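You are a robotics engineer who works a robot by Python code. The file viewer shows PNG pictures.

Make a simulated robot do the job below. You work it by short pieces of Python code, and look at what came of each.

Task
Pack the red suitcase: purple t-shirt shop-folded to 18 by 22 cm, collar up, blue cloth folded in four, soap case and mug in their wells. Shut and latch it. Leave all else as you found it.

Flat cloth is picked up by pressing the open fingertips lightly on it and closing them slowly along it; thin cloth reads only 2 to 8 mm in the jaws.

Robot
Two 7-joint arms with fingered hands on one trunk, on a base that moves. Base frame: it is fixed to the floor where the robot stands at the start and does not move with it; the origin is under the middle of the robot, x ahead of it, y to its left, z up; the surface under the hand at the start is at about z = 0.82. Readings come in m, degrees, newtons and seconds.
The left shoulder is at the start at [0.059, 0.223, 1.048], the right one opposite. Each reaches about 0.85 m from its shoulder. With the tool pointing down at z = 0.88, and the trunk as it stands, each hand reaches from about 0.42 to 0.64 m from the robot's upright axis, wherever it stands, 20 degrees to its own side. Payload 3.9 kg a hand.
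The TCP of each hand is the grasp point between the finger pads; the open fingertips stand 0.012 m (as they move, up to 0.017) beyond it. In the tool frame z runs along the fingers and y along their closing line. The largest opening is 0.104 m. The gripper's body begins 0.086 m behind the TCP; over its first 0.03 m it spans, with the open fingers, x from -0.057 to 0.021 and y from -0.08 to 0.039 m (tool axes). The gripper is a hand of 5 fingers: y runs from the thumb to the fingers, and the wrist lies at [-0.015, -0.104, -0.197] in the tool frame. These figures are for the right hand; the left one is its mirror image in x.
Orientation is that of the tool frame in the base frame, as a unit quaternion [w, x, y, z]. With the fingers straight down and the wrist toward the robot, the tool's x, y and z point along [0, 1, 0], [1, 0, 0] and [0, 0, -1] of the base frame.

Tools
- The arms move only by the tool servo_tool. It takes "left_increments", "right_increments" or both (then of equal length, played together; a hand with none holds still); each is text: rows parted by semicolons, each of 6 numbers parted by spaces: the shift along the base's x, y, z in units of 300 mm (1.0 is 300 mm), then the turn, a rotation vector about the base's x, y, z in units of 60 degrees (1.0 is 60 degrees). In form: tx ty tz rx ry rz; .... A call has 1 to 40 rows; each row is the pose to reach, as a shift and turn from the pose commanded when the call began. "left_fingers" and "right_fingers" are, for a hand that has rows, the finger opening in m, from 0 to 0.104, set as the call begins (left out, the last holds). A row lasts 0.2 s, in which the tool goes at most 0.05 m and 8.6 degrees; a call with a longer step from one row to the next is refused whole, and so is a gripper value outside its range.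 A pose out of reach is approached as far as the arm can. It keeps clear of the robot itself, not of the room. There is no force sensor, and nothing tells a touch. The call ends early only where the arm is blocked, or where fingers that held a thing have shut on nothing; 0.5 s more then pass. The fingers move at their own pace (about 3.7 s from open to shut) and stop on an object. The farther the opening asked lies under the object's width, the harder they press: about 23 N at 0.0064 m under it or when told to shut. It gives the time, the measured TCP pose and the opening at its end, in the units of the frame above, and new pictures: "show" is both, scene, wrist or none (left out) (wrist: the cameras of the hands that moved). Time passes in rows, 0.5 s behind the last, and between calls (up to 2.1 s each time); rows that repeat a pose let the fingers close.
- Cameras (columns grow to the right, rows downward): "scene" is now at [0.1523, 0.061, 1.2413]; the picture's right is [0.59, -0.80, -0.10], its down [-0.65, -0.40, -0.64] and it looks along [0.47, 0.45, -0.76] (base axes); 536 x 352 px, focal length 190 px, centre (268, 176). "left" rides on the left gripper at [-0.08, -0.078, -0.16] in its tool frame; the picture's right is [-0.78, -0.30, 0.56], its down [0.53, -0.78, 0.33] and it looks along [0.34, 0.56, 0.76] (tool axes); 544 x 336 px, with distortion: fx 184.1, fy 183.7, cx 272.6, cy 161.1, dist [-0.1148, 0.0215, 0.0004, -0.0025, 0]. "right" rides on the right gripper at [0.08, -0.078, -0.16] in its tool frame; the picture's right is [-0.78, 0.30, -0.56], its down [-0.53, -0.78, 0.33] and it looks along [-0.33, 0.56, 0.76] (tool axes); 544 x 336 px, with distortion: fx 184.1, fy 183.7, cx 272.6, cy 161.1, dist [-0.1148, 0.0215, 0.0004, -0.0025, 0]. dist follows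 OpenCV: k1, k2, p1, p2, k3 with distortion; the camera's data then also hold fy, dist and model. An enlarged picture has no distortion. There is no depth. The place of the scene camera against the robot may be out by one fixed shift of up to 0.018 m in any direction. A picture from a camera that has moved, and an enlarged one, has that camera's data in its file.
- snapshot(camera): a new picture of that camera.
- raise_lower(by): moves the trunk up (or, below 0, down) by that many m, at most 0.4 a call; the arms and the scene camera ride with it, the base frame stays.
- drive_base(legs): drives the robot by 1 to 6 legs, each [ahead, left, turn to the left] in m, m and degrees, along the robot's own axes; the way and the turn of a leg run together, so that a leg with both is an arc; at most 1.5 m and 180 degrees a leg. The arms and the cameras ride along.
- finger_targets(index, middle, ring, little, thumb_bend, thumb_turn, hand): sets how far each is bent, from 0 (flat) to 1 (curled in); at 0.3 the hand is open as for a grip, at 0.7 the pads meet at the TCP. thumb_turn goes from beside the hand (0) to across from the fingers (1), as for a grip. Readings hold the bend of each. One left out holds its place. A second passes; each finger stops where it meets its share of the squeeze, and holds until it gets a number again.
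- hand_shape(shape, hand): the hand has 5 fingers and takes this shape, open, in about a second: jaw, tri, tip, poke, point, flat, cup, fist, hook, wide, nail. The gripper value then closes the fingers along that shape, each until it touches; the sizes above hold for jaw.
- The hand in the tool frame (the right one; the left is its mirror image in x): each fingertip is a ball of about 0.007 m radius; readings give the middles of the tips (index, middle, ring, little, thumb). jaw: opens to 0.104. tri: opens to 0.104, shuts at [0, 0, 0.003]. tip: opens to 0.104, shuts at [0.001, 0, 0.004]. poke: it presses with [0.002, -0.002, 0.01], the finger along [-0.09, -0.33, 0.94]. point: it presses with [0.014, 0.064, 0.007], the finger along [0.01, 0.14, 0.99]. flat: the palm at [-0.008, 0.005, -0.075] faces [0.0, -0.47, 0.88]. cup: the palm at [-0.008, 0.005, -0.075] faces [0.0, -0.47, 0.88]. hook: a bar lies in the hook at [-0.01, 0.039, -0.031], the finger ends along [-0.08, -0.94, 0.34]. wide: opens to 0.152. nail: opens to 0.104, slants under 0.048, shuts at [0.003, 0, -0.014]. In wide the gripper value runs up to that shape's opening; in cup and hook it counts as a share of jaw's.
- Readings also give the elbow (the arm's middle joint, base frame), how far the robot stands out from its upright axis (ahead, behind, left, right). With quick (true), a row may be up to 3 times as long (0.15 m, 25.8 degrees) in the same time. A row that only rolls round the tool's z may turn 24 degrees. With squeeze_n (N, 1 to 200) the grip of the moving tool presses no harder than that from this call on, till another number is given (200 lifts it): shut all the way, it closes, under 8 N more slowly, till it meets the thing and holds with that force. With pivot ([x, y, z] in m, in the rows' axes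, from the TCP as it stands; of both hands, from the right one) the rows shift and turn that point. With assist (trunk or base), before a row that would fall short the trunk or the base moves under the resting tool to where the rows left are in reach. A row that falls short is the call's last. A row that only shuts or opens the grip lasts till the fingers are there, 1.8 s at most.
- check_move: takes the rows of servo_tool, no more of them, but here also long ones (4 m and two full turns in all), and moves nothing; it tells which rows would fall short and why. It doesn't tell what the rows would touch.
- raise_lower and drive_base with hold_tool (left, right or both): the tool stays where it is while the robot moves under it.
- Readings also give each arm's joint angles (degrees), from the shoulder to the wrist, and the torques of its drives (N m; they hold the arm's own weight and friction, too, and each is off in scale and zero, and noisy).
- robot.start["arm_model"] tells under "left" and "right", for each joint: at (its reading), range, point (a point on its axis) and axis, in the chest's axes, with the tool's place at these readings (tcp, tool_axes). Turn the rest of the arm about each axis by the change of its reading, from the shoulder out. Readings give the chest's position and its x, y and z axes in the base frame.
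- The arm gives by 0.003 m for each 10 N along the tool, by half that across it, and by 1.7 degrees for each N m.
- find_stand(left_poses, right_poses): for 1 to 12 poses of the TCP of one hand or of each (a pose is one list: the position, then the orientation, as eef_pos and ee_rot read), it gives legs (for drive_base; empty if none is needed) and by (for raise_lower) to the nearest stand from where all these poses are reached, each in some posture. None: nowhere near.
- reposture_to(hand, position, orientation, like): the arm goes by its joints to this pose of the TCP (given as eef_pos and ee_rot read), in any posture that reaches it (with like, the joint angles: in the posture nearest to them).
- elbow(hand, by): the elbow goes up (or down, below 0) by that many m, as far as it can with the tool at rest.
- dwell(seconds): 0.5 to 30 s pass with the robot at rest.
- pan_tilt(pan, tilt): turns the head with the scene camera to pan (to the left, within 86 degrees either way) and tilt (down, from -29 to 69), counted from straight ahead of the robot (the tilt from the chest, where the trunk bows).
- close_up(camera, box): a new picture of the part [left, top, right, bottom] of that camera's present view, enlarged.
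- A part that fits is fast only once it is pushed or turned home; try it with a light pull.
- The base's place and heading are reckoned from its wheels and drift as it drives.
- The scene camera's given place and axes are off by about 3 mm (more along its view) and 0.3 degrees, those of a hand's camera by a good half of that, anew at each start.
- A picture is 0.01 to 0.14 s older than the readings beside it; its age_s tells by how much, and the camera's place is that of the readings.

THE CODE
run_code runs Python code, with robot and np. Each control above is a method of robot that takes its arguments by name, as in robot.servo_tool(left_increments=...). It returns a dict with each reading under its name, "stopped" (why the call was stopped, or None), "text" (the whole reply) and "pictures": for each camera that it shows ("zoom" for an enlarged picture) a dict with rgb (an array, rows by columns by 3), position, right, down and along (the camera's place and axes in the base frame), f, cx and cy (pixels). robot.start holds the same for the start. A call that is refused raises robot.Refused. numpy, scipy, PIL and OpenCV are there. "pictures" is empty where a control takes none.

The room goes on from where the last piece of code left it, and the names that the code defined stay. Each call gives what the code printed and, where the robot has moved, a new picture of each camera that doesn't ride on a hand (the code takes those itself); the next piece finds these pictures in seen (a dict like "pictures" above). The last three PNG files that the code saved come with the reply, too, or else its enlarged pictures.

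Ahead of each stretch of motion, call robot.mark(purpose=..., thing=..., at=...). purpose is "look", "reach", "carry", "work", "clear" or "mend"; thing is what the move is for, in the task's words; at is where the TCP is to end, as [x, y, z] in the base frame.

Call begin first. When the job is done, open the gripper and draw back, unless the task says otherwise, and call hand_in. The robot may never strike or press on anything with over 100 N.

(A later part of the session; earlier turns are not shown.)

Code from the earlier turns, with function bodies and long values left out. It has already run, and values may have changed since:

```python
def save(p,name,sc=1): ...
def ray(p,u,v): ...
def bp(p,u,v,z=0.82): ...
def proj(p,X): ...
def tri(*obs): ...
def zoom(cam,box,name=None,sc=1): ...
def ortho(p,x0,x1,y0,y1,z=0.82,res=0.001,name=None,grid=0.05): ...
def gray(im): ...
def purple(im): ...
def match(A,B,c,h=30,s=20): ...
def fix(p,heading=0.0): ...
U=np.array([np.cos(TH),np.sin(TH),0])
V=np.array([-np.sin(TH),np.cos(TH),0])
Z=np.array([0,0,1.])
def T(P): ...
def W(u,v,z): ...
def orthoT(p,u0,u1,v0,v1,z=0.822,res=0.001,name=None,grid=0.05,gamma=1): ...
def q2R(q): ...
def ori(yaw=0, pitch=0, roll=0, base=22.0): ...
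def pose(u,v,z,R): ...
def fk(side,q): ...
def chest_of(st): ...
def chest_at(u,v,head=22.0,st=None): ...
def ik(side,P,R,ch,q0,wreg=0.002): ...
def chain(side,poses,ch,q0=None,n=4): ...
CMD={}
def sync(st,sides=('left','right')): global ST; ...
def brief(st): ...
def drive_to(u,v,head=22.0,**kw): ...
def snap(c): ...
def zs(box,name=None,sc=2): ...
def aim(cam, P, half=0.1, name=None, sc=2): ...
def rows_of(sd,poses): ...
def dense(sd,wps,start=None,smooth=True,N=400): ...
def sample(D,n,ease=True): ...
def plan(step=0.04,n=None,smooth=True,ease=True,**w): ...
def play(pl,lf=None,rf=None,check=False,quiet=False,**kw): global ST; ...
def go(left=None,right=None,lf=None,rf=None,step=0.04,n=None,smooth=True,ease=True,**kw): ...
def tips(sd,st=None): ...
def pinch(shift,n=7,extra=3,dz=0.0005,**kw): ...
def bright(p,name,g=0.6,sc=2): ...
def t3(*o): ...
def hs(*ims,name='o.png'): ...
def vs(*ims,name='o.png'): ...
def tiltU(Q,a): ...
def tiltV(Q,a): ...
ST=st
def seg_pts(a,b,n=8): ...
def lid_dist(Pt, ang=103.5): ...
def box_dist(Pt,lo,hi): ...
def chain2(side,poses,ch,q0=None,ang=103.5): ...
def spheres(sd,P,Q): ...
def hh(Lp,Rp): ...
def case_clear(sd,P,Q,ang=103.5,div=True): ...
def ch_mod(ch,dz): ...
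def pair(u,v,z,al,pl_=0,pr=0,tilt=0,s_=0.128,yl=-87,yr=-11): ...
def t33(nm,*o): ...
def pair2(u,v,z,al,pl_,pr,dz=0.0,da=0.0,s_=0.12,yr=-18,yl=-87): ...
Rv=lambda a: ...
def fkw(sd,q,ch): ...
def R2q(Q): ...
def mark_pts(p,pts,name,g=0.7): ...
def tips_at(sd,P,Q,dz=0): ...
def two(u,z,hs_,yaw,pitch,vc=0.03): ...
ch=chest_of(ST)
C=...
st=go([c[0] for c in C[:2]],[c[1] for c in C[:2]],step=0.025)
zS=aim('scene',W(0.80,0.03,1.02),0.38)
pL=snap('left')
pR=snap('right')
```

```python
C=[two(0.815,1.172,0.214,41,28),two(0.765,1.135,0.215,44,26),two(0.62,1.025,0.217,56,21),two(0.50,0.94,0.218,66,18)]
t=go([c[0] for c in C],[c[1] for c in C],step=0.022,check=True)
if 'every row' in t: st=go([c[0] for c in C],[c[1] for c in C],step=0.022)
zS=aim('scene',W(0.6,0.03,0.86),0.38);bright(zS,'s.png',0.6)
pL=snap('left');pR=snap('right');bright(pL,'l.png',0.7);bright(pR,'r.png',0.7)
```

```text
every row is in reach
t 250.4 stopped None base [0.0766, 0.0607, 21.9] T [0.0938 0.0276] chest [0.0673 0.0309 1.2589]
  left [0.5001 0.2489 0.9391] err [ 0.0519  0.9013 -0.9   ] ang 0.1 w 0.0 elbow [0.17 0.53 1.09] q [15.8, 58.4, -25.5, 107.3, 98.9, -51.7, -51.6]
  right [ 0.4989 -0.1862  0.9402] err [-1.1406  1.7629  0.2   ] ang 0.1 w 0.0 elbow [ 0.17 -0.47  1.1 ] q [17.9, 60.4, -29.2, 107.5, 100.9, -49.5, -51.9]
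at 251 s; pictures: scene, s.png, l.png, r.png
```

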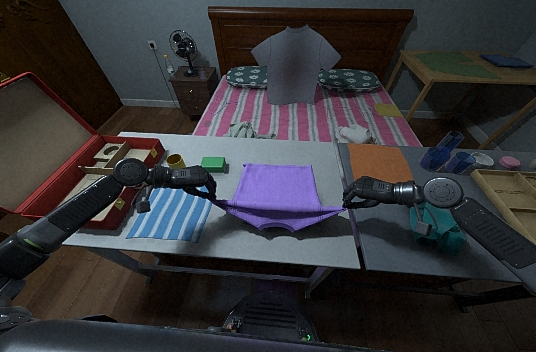

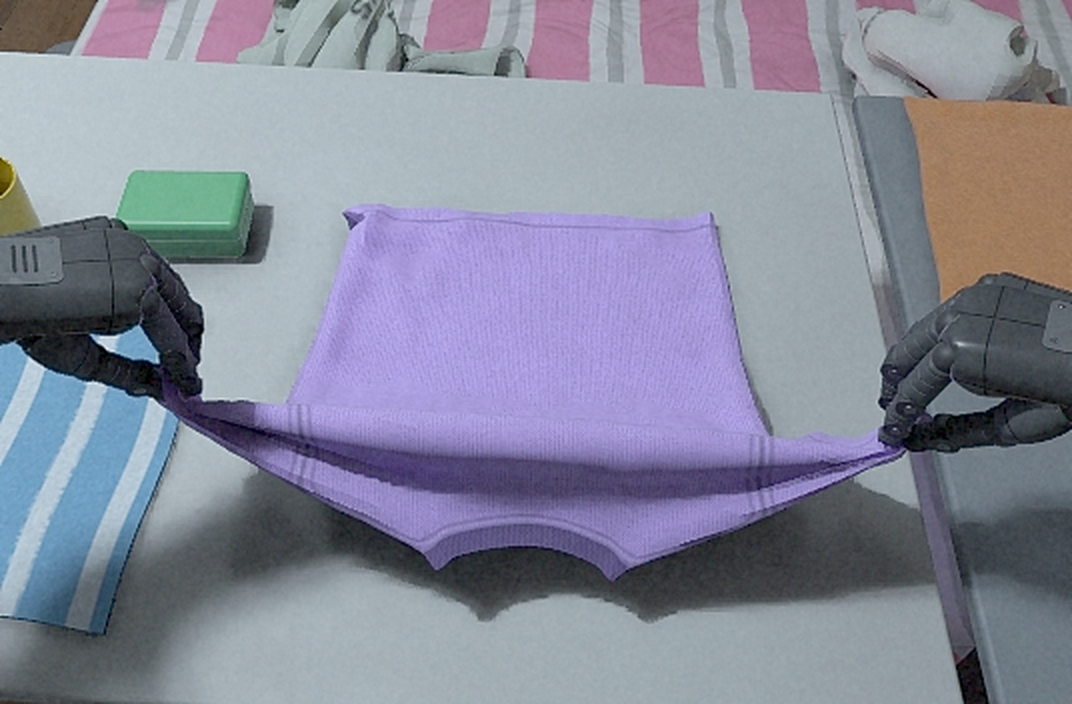

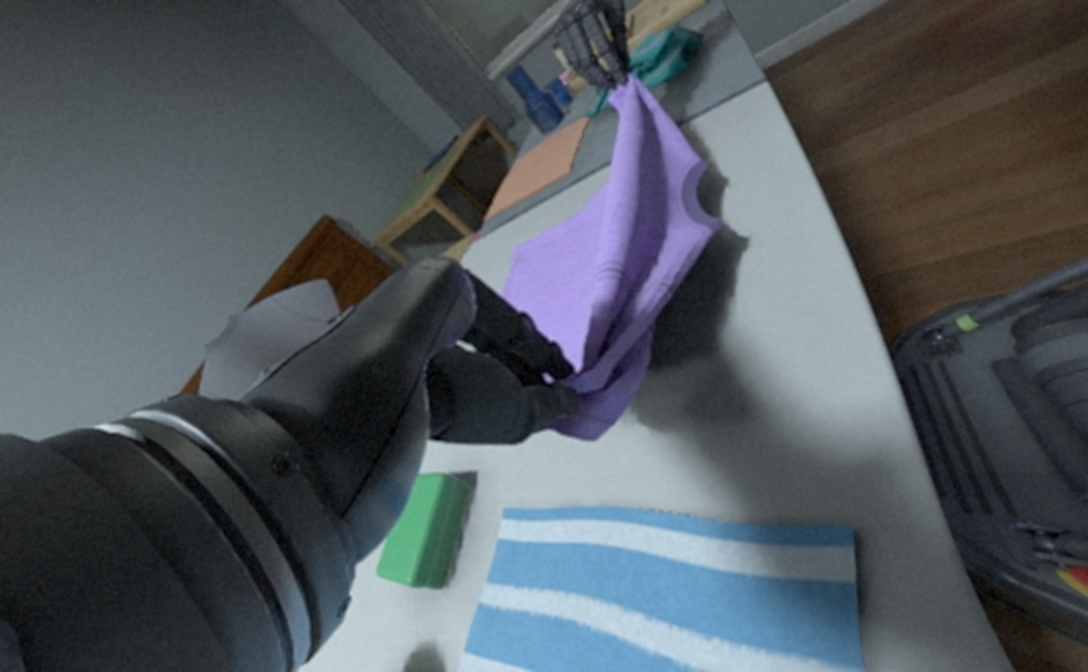

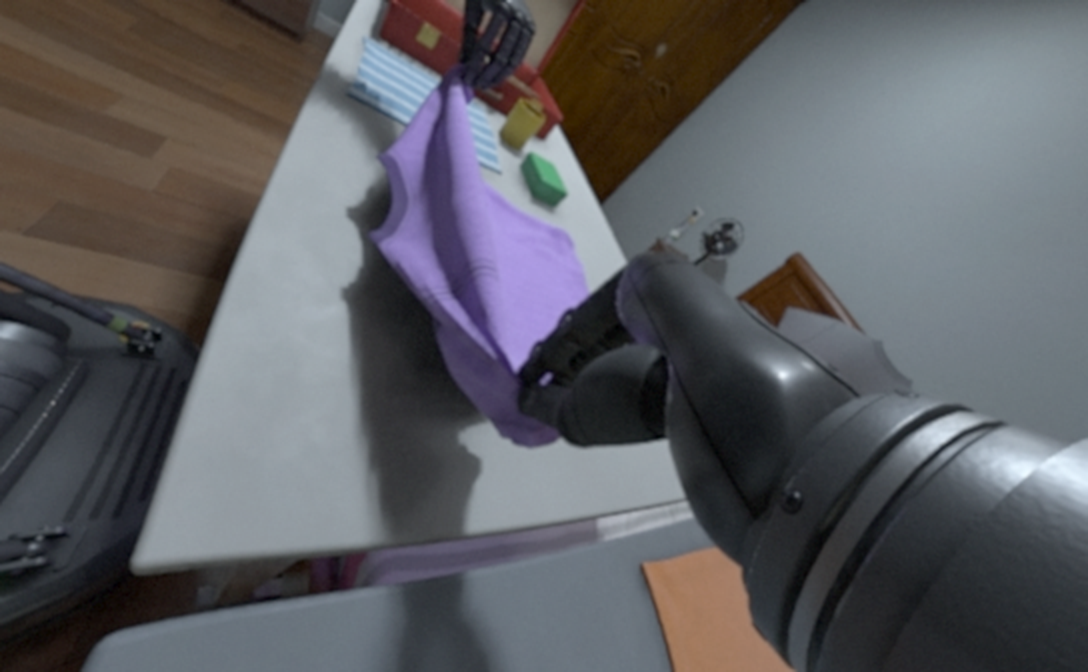

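```python
print('collarL');t3((zS,437,570),(pL,721,225),(pR,379,158))
print('collarR');t3((zS,613,581),(pL,708,165),(pR,368,234))
print('hemR');t3((zS,712,213),(pL,515,247))
print(T(bp(zS,712/2,213/2,0.823)),T(bp(zS,343/2,212/2,0.83)),T(bp(zS,760/2,420/2,0.823)))
```

```text
collarL
[0.4273 0.081  0.8724] [0.0017 0.0019 0.0016]
collarR
[ 0.4312 -0.0232  0.8656] [0.0027 0.0023 0.003 ]
hemR
[ 0.7714 -0.1114  0.8296] [0.0039 0.0039]
[ 0.783  -0.1123  0.823 ] [0.7512 0.196  0.83  ] [ 0.5808 -0.1342  0.823 ]
at 251 s; pictures: none, as the robot has not moved
```

```python
C=[two(0.472,0.90,0.218,68,18),two(0.466,0.875,0.218,70,20),two(0.448,0.846,0.218,72,22)]
t=go([c[0] for c in C],[c[1] for c in C],step=0.014,check=True)
if 'every row' in t: st=go([c[0] for c in C],[c[1] for c in C],step=0.014)
zS=aim('scene',W(0.55,0.03,0.82),0.38);bright(zS,'s.png',0.7)
orthoT(zS,0.31,0.83,-0.24,0.30,z=0.825,res=0.0005,name='o.png',gamma=0.7)
pR=snap('right');bright(pR,'r.png',0.7)
```

```text
every row is in reach
t 253.3 stopped None base [0.0766, 0.0607, 21.9] T [0.0938 0.0276] chest [0.0665 0.0309 1.259 ]
  left [0.4473 0.2493 0.8458] err [-0.7402  1.3071 -0.2   ] ang 0.3 w 0.0 elbow [0.13 0.51 1.06] q [1.8, 54.1, -23.9, 100.1, 108.4, -49.7, -77.2]
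  right [ 0.4484 -0.1867  0.8464] err [0.4227 1.3249 0.4   ] ang 0.2 w 0.0 elbow [ 0.14 -0.46  1.07] q [3.8, 55.9, -27.5, 99.9, 111.2, -47.5, -78.6]
at 253 s; pictures: scene, s.png, o.png, r.png
```

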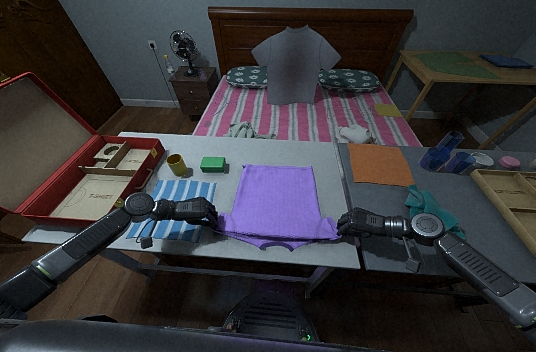

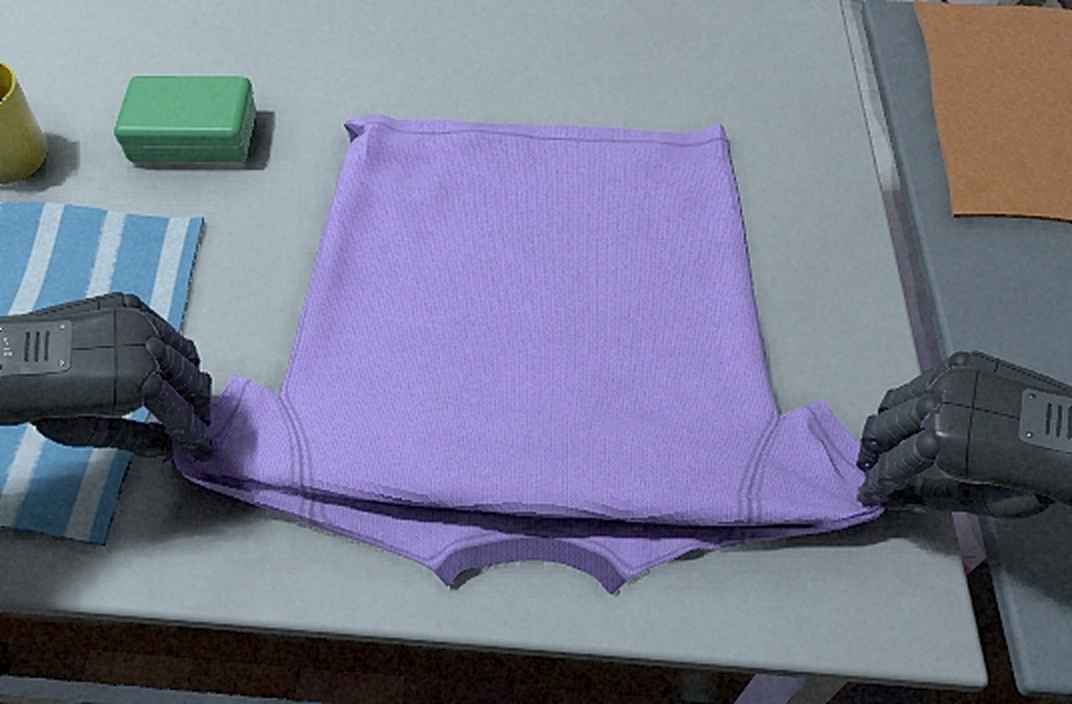

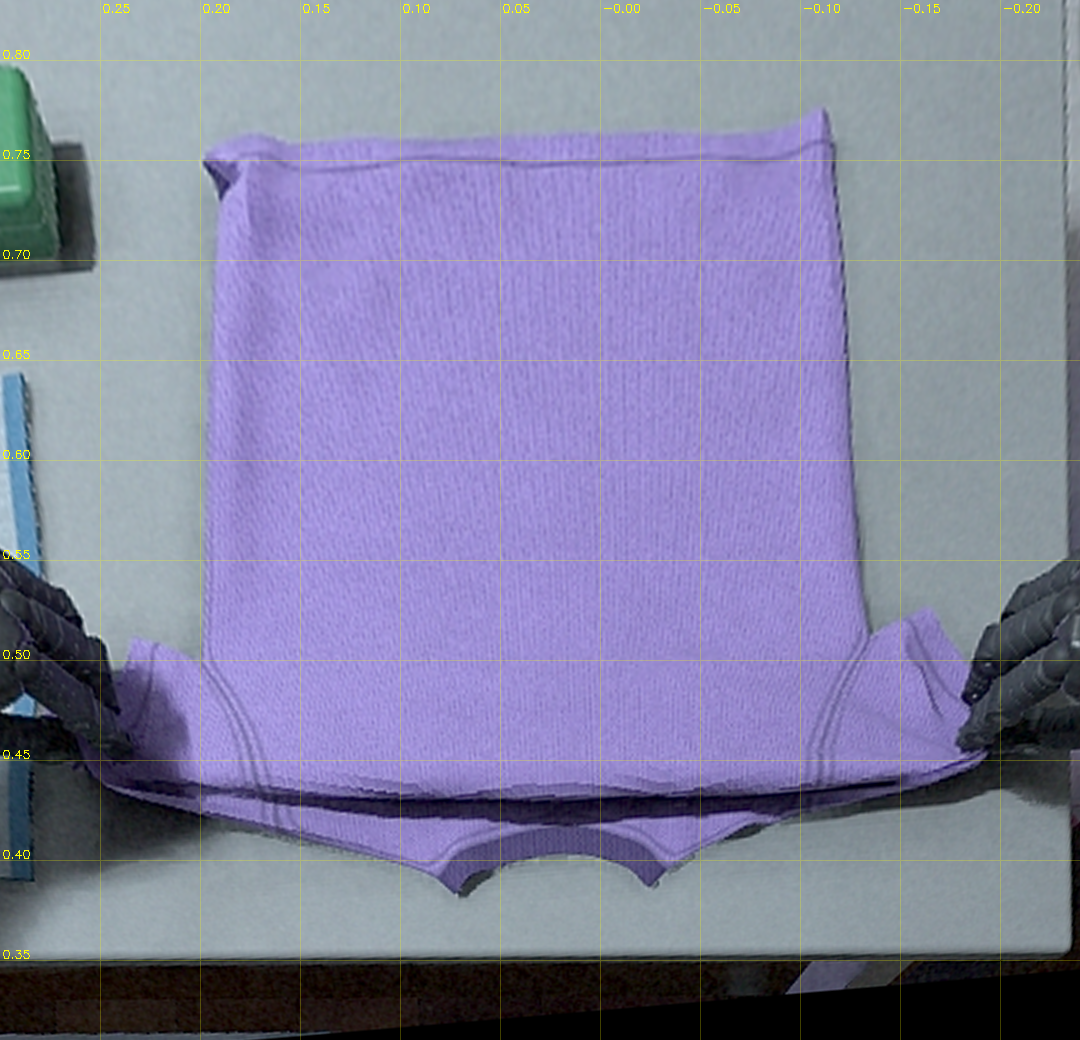

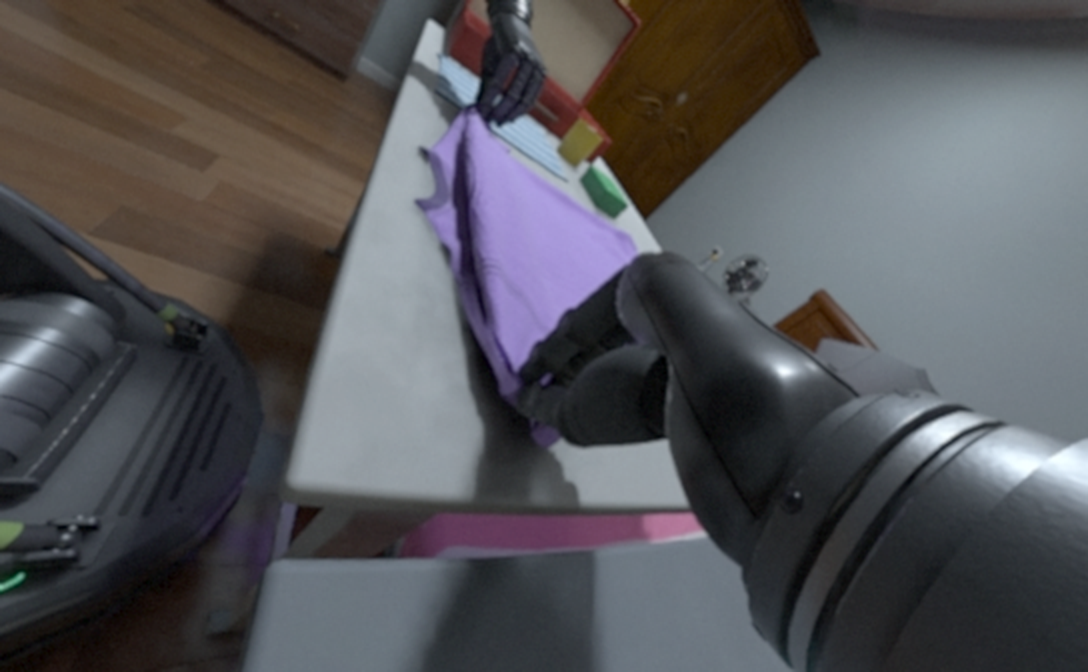

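```python
robot.mark(purpose='clear',thing='purple t-shirt',at=list(map(float,W(0.62,-0.17,0.93))))
pl={sd:[(CMD[sd][0]+(0.003*Z+sg*0.004*V)*(i+1)/6,CMD[sd][1]) for i in range(6)] for sd,sg in (('left',1),('right',-1))}
st=play(pl,0.034,0.034,quiet=True)
Lw=[(W(0.452,0.268,0.89),CMD['left'][1]),(W(0.66,0.235,0.94),ori(yaw=-65,pitch=5))]
Rw=[(W(0.452,-0.208,0.89),CMD['right'][1]),(W(0.66,-0.16,0.94),ori(yaw=65,pitch=5))]
t=go(Lw,Rw,step=0.035,check=True)
if 'every row' in t: st=go(Lw,Rw,step=0.035)
zS=aim('scene',W(0.55,0.03,0.82),0.38);bright(zS,'s.png',0.7)
orthoT(zS,0.31,0.83,-0.24,0.30,z=0.825,res=0.0005,name='o.png',gamma=0.7)
pR=snap('right');bright(pR,'r.png',0.7)
```

```text
every row is in reach
t 259.0 stopped None base [0.0766, 0.0607, 21.9] T [0.0938 0.0276] chest [0.0695 0.031  1.2592]
  left [0.6601 0.2359 0.9392] err [ 0.1329  0.8862 -0.8   ] ang 0.1 w 0.0342 elbow [0.33 0.43 1.09] q [50.2, 34.8, -40.1, 70.1, 83.1, -70.1, -50.3]
  right [ 0.6601 -0.1584  0.9404] err [0.1217 1.5784 0.4   ] ang 0.1 w 0.0349 elbow [ 0.33 -0.37  1.1 ] q [51.9, 34.9, -44.2, 71.2, 84.0, -67.7, -47.9]
at 259 s; pictures: scene, s.png, o.png, r.png
```

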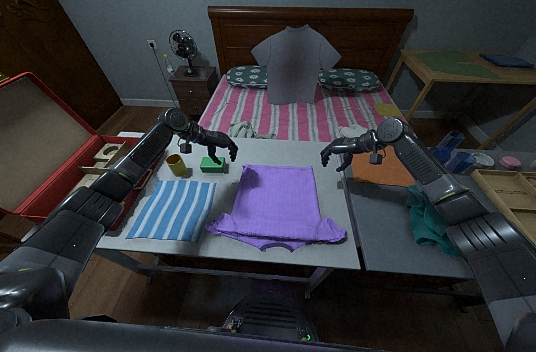

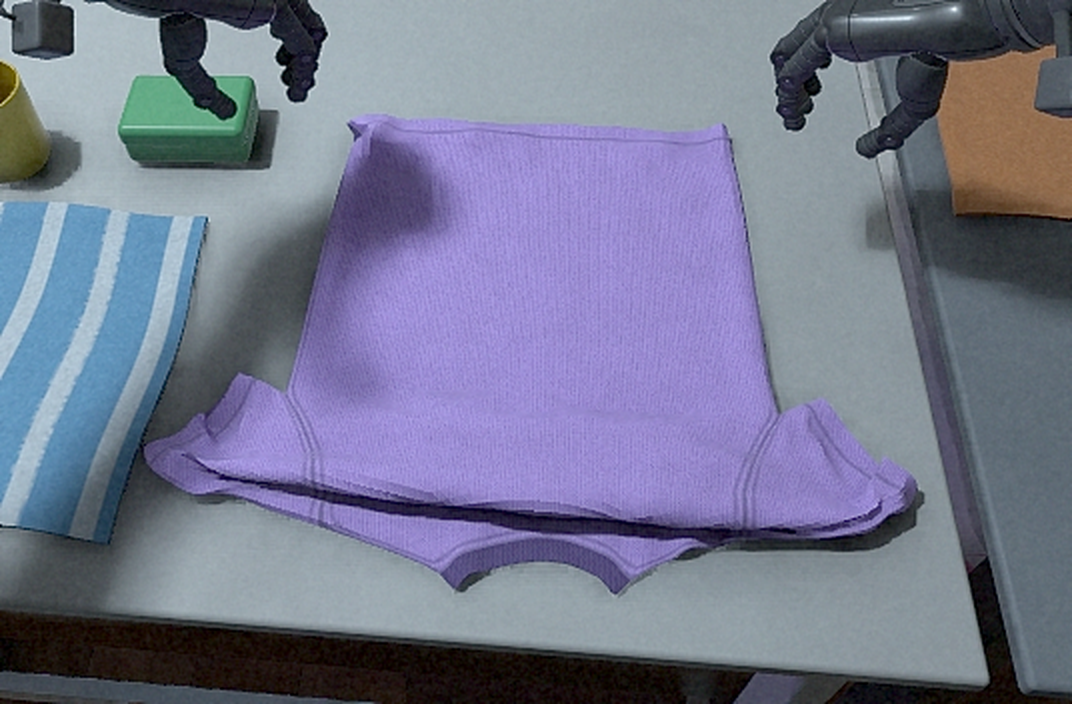

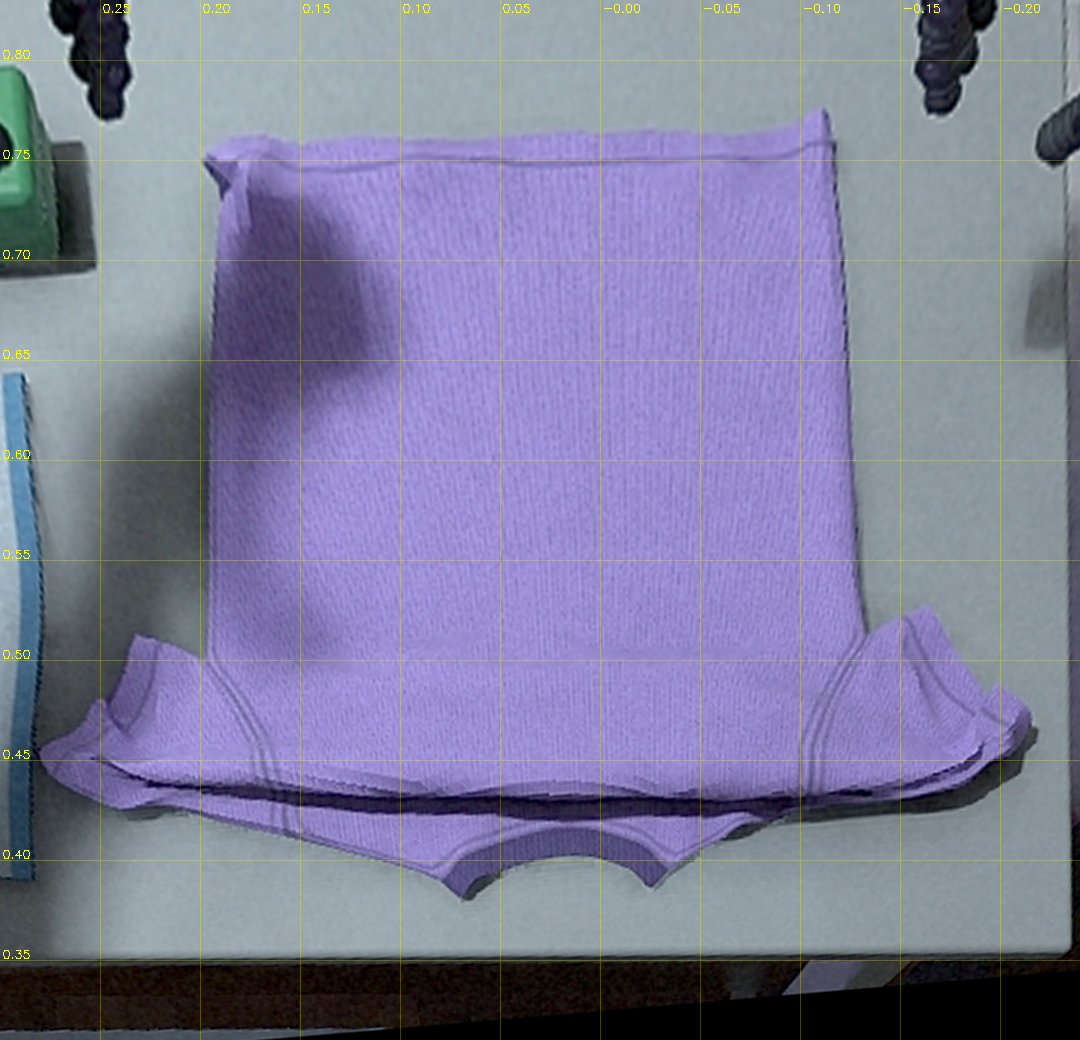

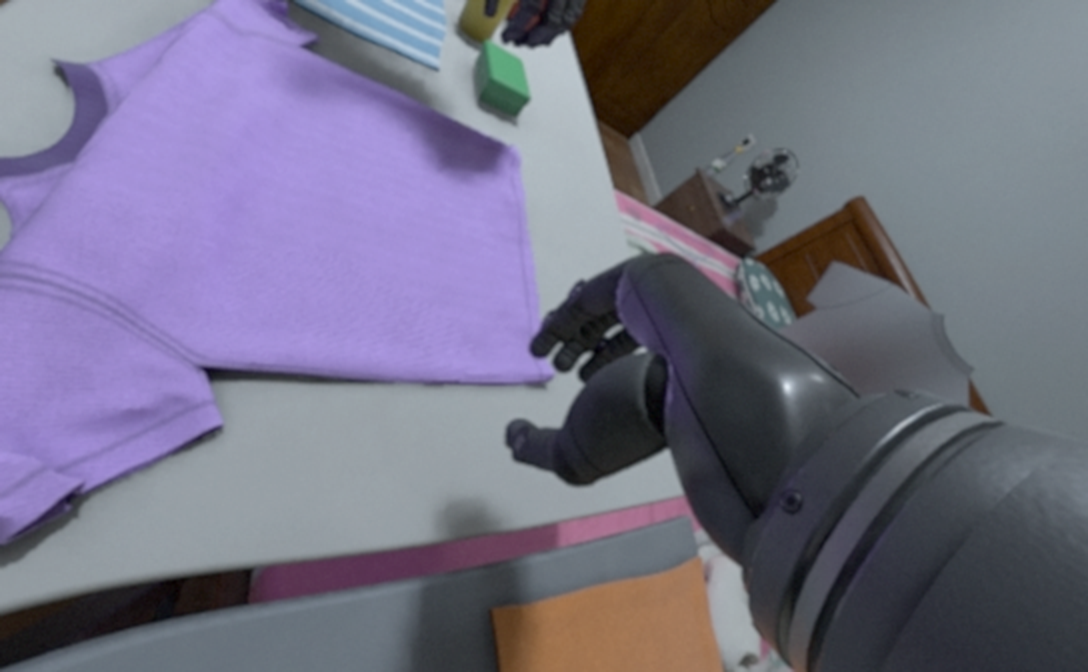

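```python
QL=ori(yaw=-75,pitch=0);QR=ori(yaw=60,pitch=0)
robot.mark(purpose='reach',thing='purple t-shirt hem',at=list(map(float,W(0.738,0.172,0.831))))
pL0=aim('left',W(0.75,0.18,0.83),0.08)
Lw=[(W(0.735,0.176,0.885),QL)];Rw=[(W(0.725,-0.07,0.875),QR)]
t=go(Lw,Rw,step=0.03,check=True)
if 'every row' in t: st=go(Lw,Rw,step=0.03)
zL=aim('left',W(0.75,0.18,0.83),0.08);bright(zL,'l.png',0.7)
zR=aim('right',W(0.75,0.18,0.83),0.08);bright(zR,'r.png',0.7)
zS=aim('scene',W(0.75,0.18,0.83),0.08);bright(zS,'s.png',0.7)
```

```text
left hand would fall short: row 5 (row 5: the arm is stretched; short by 0.008 m and 1.0 degrees; the last pose is in reach with the trunk moved by -0.15 m; with assist the robot looks for a place from which the rows are in reach)
at 259 s; pictures: scene, l.png, r.png, s.png
```

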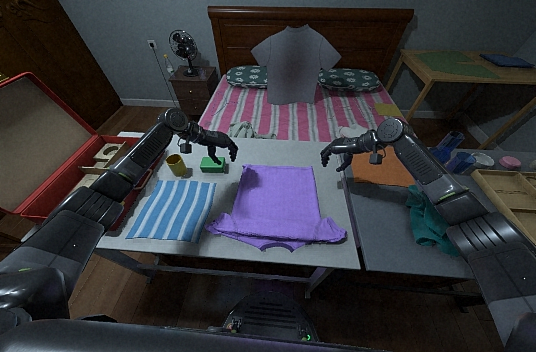

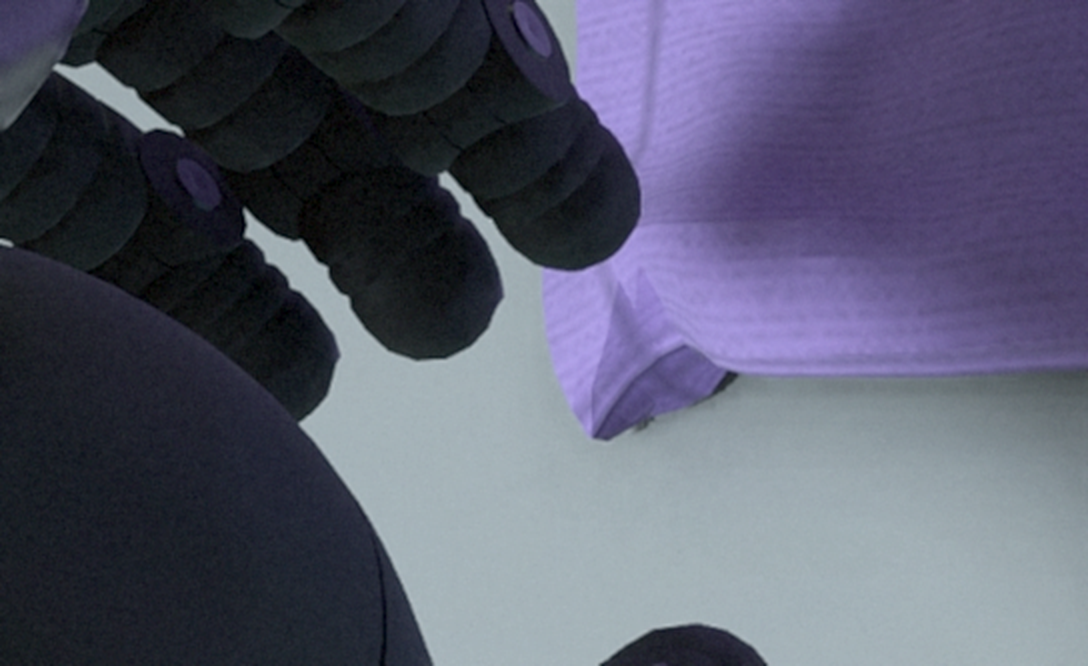

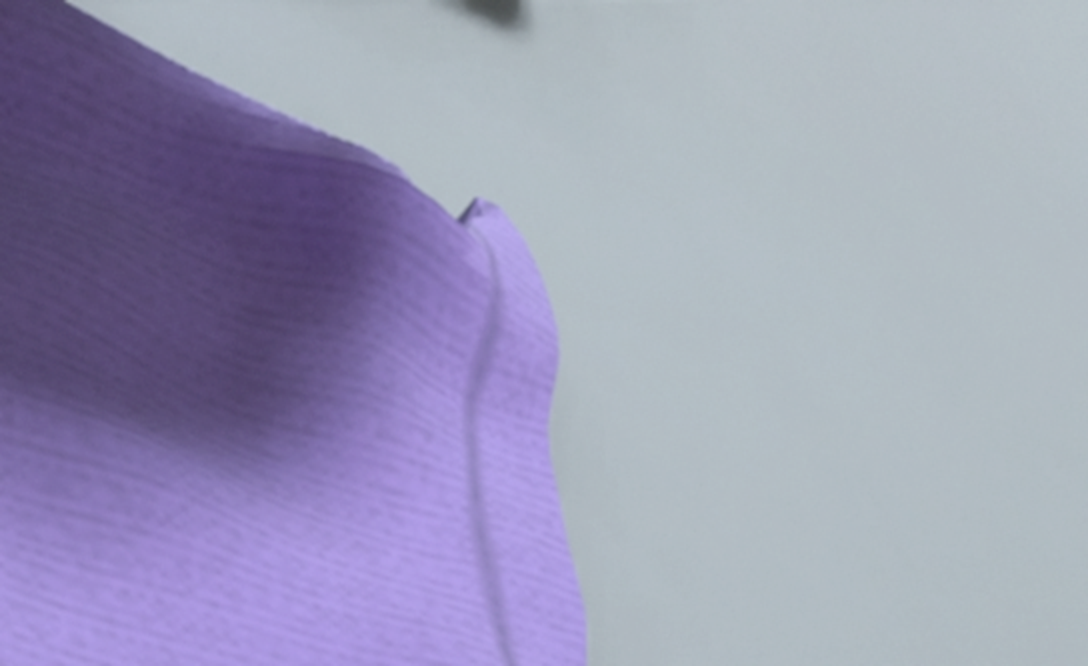

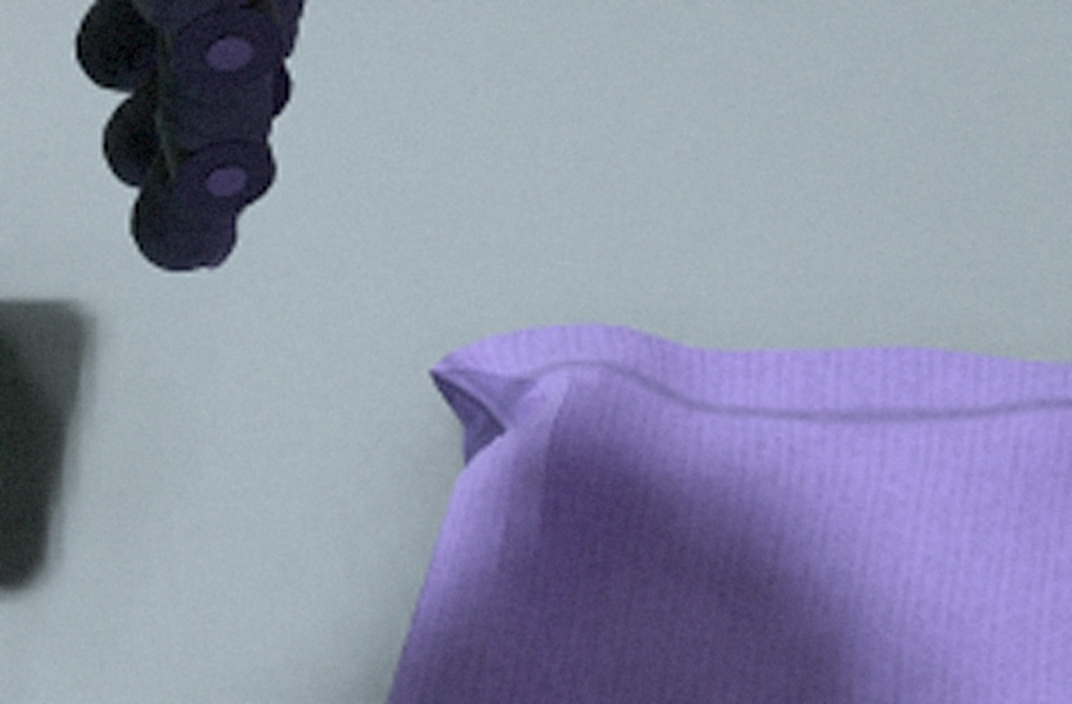

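```python
print('tip');t3((zL,597,438),(zR,478,198),(zS,430,372))
print('notch');t3((zL,686,345),(zS,505,428))
for p_,x,y in [(zL,900,375),(zL,1080,368),(zL,545,280),(zL,578,20)]: print(T(bp(p_,x/2,y/2,0.825)))
c,A_=chest_of(ST)
for dz in (0.12,0.16):
    ch=(c-dz*Z+0.015*U,A_)
    QL=tiltV(ori(yaw=-70,pitch=0),-15)
    chain2('left',[(W(0.738,0.17,0.83),QL),(W(0.815,0.17,0.84),QL),(W(0.815,0.095,0.84),tiltV(ori(yaw=-70,pitch=-30),-20))],ch)
    QR=ori(yaw=30,pitch=0)
    chain2('right',[(W(0.73,-0.07,0.83),QR),(W(0.81,-0.07,0.83),QR),(W(0.52,0.26,0.83),ori(yaw=70,pitch=0)),(W(0.52,0.0,0.84),ori(yaw=70,pitch=25))],ch)
```

```text
tip
[0.7379 0.1975 0.8335] [0.0032 0.0009 0.0028]
notch
[0.7284 0.1832 0.8289] [0.0041 0.0041]
[0.6913 0.1914 0.825 ]
[0.6654 0.1927 0.825 ]
[0.7534 0.1708 0.825 ]
[0.7524 0.1261 0.825 ]
left [0.738 0.17  0.83 ] q [ 56.  25. -45.  63.  74. -61. -56.] err 0.000 0.0 elbow [0.38 0.38 0.98] lid 0.50 case 0.22 table 0.16
left [0.815 0.17  0.84 ] q [ 75.   6. -40.  13.  79. -60. -85.] err 0.000 0.0 elbow [0.44 0.27 1.07] lid 0.61 case 0.33 table 0.20
left [0.815 0.095 0.84 ] q [ 80. -11. -60.   7.  57. -57. -54.] err 0.013 3.6 elbow [0.44 0.17 1.09] lid 0.70 case 0.44 table 0.23
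right [ 0.73 -0.07  0.83] q [ 56.  19. -47.  70.  46. -66.   4.] err 0.000 0.0 elbow [ 0.39 -0.29  0.97] lid 1.01 case 0.72 table 0.15
right [ 0.81 -0.07  0.83] q [ 69.   5. -45.  31.  52. -56. -16.] err 0.000 0.0 elbow [ 0.43 -0.21  1.03] lid 1.01 case 0.72 table 0.21
right [0.52 0.26 0.83] q [ 54. -11. -65.  74.  45. -69.   0.] err 0.000 0.0 elbow [ 0.39 -0.12  0.96] lid 0.72 case 0.44 table 0.14
right [ 0.52 -0.    0.84] q [ 26.  35. -38. 112.  73. -51. -31.] err 0.000 0.0 elbow [ 0.26 -0.37  0.9 ] lid 1.04 case 0.75 table 0.10
left [0.738 0.17  0.83 ] q [ 59.  26. -44.  66.  74. -65. -53.] err 0.000 0.0 elbow [0.39 0.38 0.96] lid 0.49 case 0.21 table 0.14
left [0.815 0.17  0.84 ] q [ 75.  10. -42.  24.  78. -64. -76.] err 0.000 0.0 elbow [0.44 0.29 1.03] lid 0.59 case 0.31 table 0.20
left [0.815 0.095 0.84 ] q [ 84. -11. -60.   7.  58. -61. -54.] err 0.010 3.1 elbow [0.44 0.17 1.08] lid 0.69 case 0.43 table 0.23
right [ 0.73 -0.07  0.83] q [ 60.  20. -47.  72.  48. -70.   5.] err 0.000 0.0 elbow [ 0.4  -0.29  0.95] lid 1.01 case 0.72 table 0.13
right [ 0.81 -0.07  0.83] q [ 71.   7. -46.  36.  53. -60. -13.] err 0.000 0.0 elbow [ 0.44 -0.22  1.01] lid 1.01 case 0.72 table 0.19
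right [0.52 0.26 0.83] q [ 58. -11. -64.  77.  48. -72.   3.] err 0.000 0.0 elbow [ 0.4  -0.12  0.94] lid 0.72 case 0.44 table 0.12
right [ 0.52 -0.    0.84] q [ 30.  35. -36. 115.  73. -56. -25.] err 0.000 0.0 elbow [ 0.27 -0.37  0.87] lid 1.04 case 0.75 table 0.08
at 259 s; pictures: none, as the robot has not moved
```

```python
st=robot.raise_lower(by=-0.11,hold_tool='both');sync(st);brief(st)
QL=tiltV(ori(yaw=-72,pitch=0),-8);QR=ori(yaw=35,pitch=0)
PL=W(0.727,0.175,0.8305);PR=W(0.725,-0.062,0.8305)
robot.mark(purpose='reach',thing='purple t-shirt hem',at=list(map(float,PL)))
Lw=[(PL+0.035*Z,QL)];Rw=[(PR+0.03*Z,QR)]
t=go(Lw,Rw,step=0.03,check=True)
if 'every row' in t: st=go(Lw,Rw,step=0.03)
zL=aim('left',PL,0.08);mark_pts(zL,tips_at('left',PL,QL),'l.png')
zR=aim('right',PR,0.1);mark_pts(zR,tips_at('right',PR,QR),'r.png')
```

```text
t 261.4 stopped None base [0.0766, 0.0607, 21.9] T [0.0938 0.0276] chest [0.086  0.0309 1.1485]
  left [0.6599 0.2362 0.9408] err [0. 0. 0.] ang 0.0 w 0.0342 elbow [0.35 0.45 1.02] q [61.8, 39.5, -38.8, 80.8, 85.8, -79.3, -38.1]
  right [ 0.6599 -0.1589  0.9414] err [0. 0. 0.] ang 0.0 w 0.0349 elbow [ 0.36 -0.39  1.03] q [63.2, 39.1, -41.8, 81.7, 85.9, -77.4, -35.9]
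every row is in reach
t 263.3 stopped None base [0.0766, 0.0607, 21.9] T [0.0938 0.0276] chest [0.0866 0.0311 1.1485]
  left [0.7265 0.1751 0.8642] err [-0.5057  0.1006 -1.3   ] ang 0.4 w 0.0342 elbow [0.4  0.38 1.01] q [64.3, 24.6, -45.4, 61.6, 77.0, -70.9, -53.8]
  right [ 0.7247 -0.0619  0.8594] err [-0.3112  0.121  -1.1   ] ang 0.2 w 0.0349 elbow [ 0.4 -0.3  1. ] q [63.5, 21.9, -52.3, 72.2, 54.0, -65.8, 2.0]
at 263 s; pictures: scene, l.png, r.png
```

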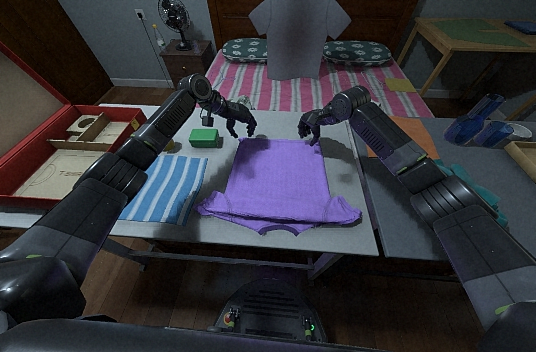

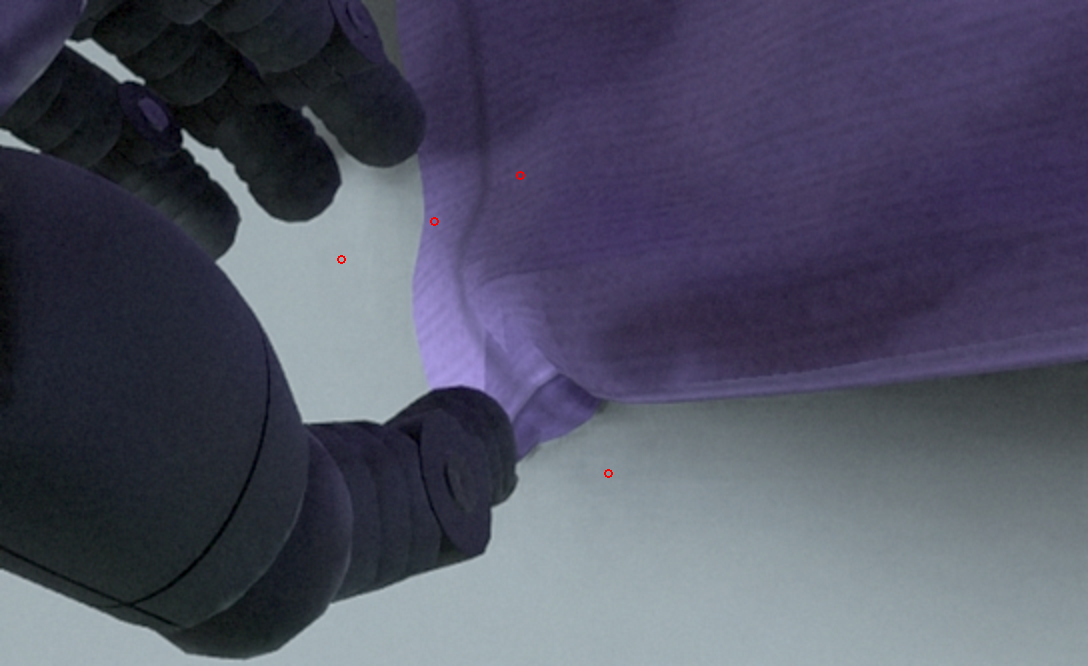

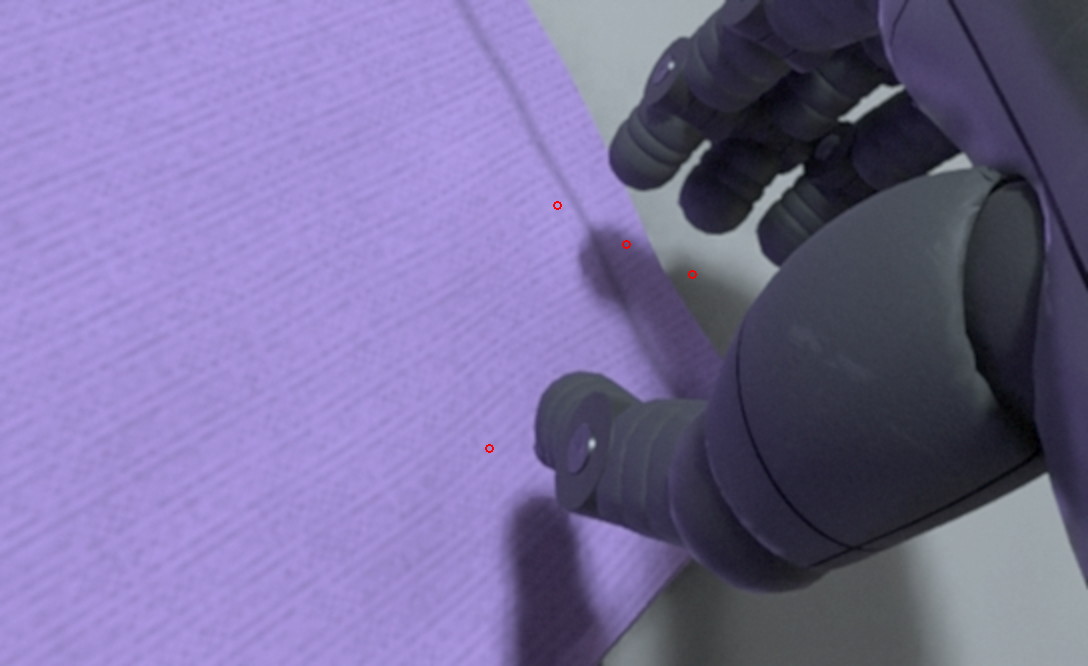

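```python
PL=W(0.725,0.173,0.8325);PR=W(0.716,-0.062,0.8318)
st=go([(PL,QL)],[(PR,QR)],step=0.012,quiet=True)
st=pinch({'left':-0.006*V},n=7,extra=3)
PL1=CMD['left'][0]
robot.mark(purpose='work',thing='purple t-shirt',at=list(map(float,PL1+0.08*U)))
QL1=tiltV(ori(yaw=-66,pitch=0),-22)
Lw=[(PL1+0.02*U+0.006*Z,tiltV(ori(yaw=-71,pitch=0),-11)),(PL1+0.078*U+0.008*Z,QL1)];Rw=[(PR+0.02*U,QR),(PR+0.074*U,QR)]
t=go(Lw,Rw,n=9,check=True)
if 'every row' in t: st=go(Lw,Rw,n=9)
zS=aim('scene',W(0.57,0.03,0.82),0.38);bright(zS,'s.png',0.7)
orthoT(zS,0.33,0.87,-0.24,0.30,z=0.825,res=0.0005,name='o.png',gamma=0.7)
zL=aim('left',CMD['left'][0],0.12);bright(zL,'l.png',0.7)
```

```text
t 268.1 stopped None base [0.0766, 0.0607, 21.9] T [0.0938 0.0276] chest [0.0853 0.0312 1.1485]
  left [0.725  0.1674 0.8342] err [0.0007 0.3994 1.2   ] ang 0.4 w 0.0 elbow [0.39 0.37 1.  ] q [61.9, 23.1, -45.7, 59.8, 76.0, -68.0, -55.6]
  right [ 0.7162 -0.0615  0.8331] err [0.2224 0.5218 1.3   ] ang 0.3 w 0.0349 elbow [ 0.39 -0.3   0.99] q [60.4, 22.4, -52.8, 73.1, 52.5, -63.2, 2.1]
every row is in reach
t 270.4 stopped None base [0.0766, 0.0607, 21.9] T [0.0938 0.0276] chest [0.0859 0.0314 1.1485]
  left [0.8025 0.1669 0.8406] err [-0.5284 -0.0549 -0.4   ] ang 0.3 w 0.0 elbow [0.41 0.34 1.  ] q [63.7, 17.7, -42.9, 48.6, 72.4, -52.9, -64.5]
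  right [ 0.7895 -0.061   0.8332] err [-0.463   0.9919  1.4   ] ang 0.3 w 0.033 elbow [ 0.42 -0.24  1.03] q [69.4, 10.6, -50.7, 43.0, 58.2, -57.3, -14.9]
at 272 s; pictures: scene, s.png, o.png, l.png
```

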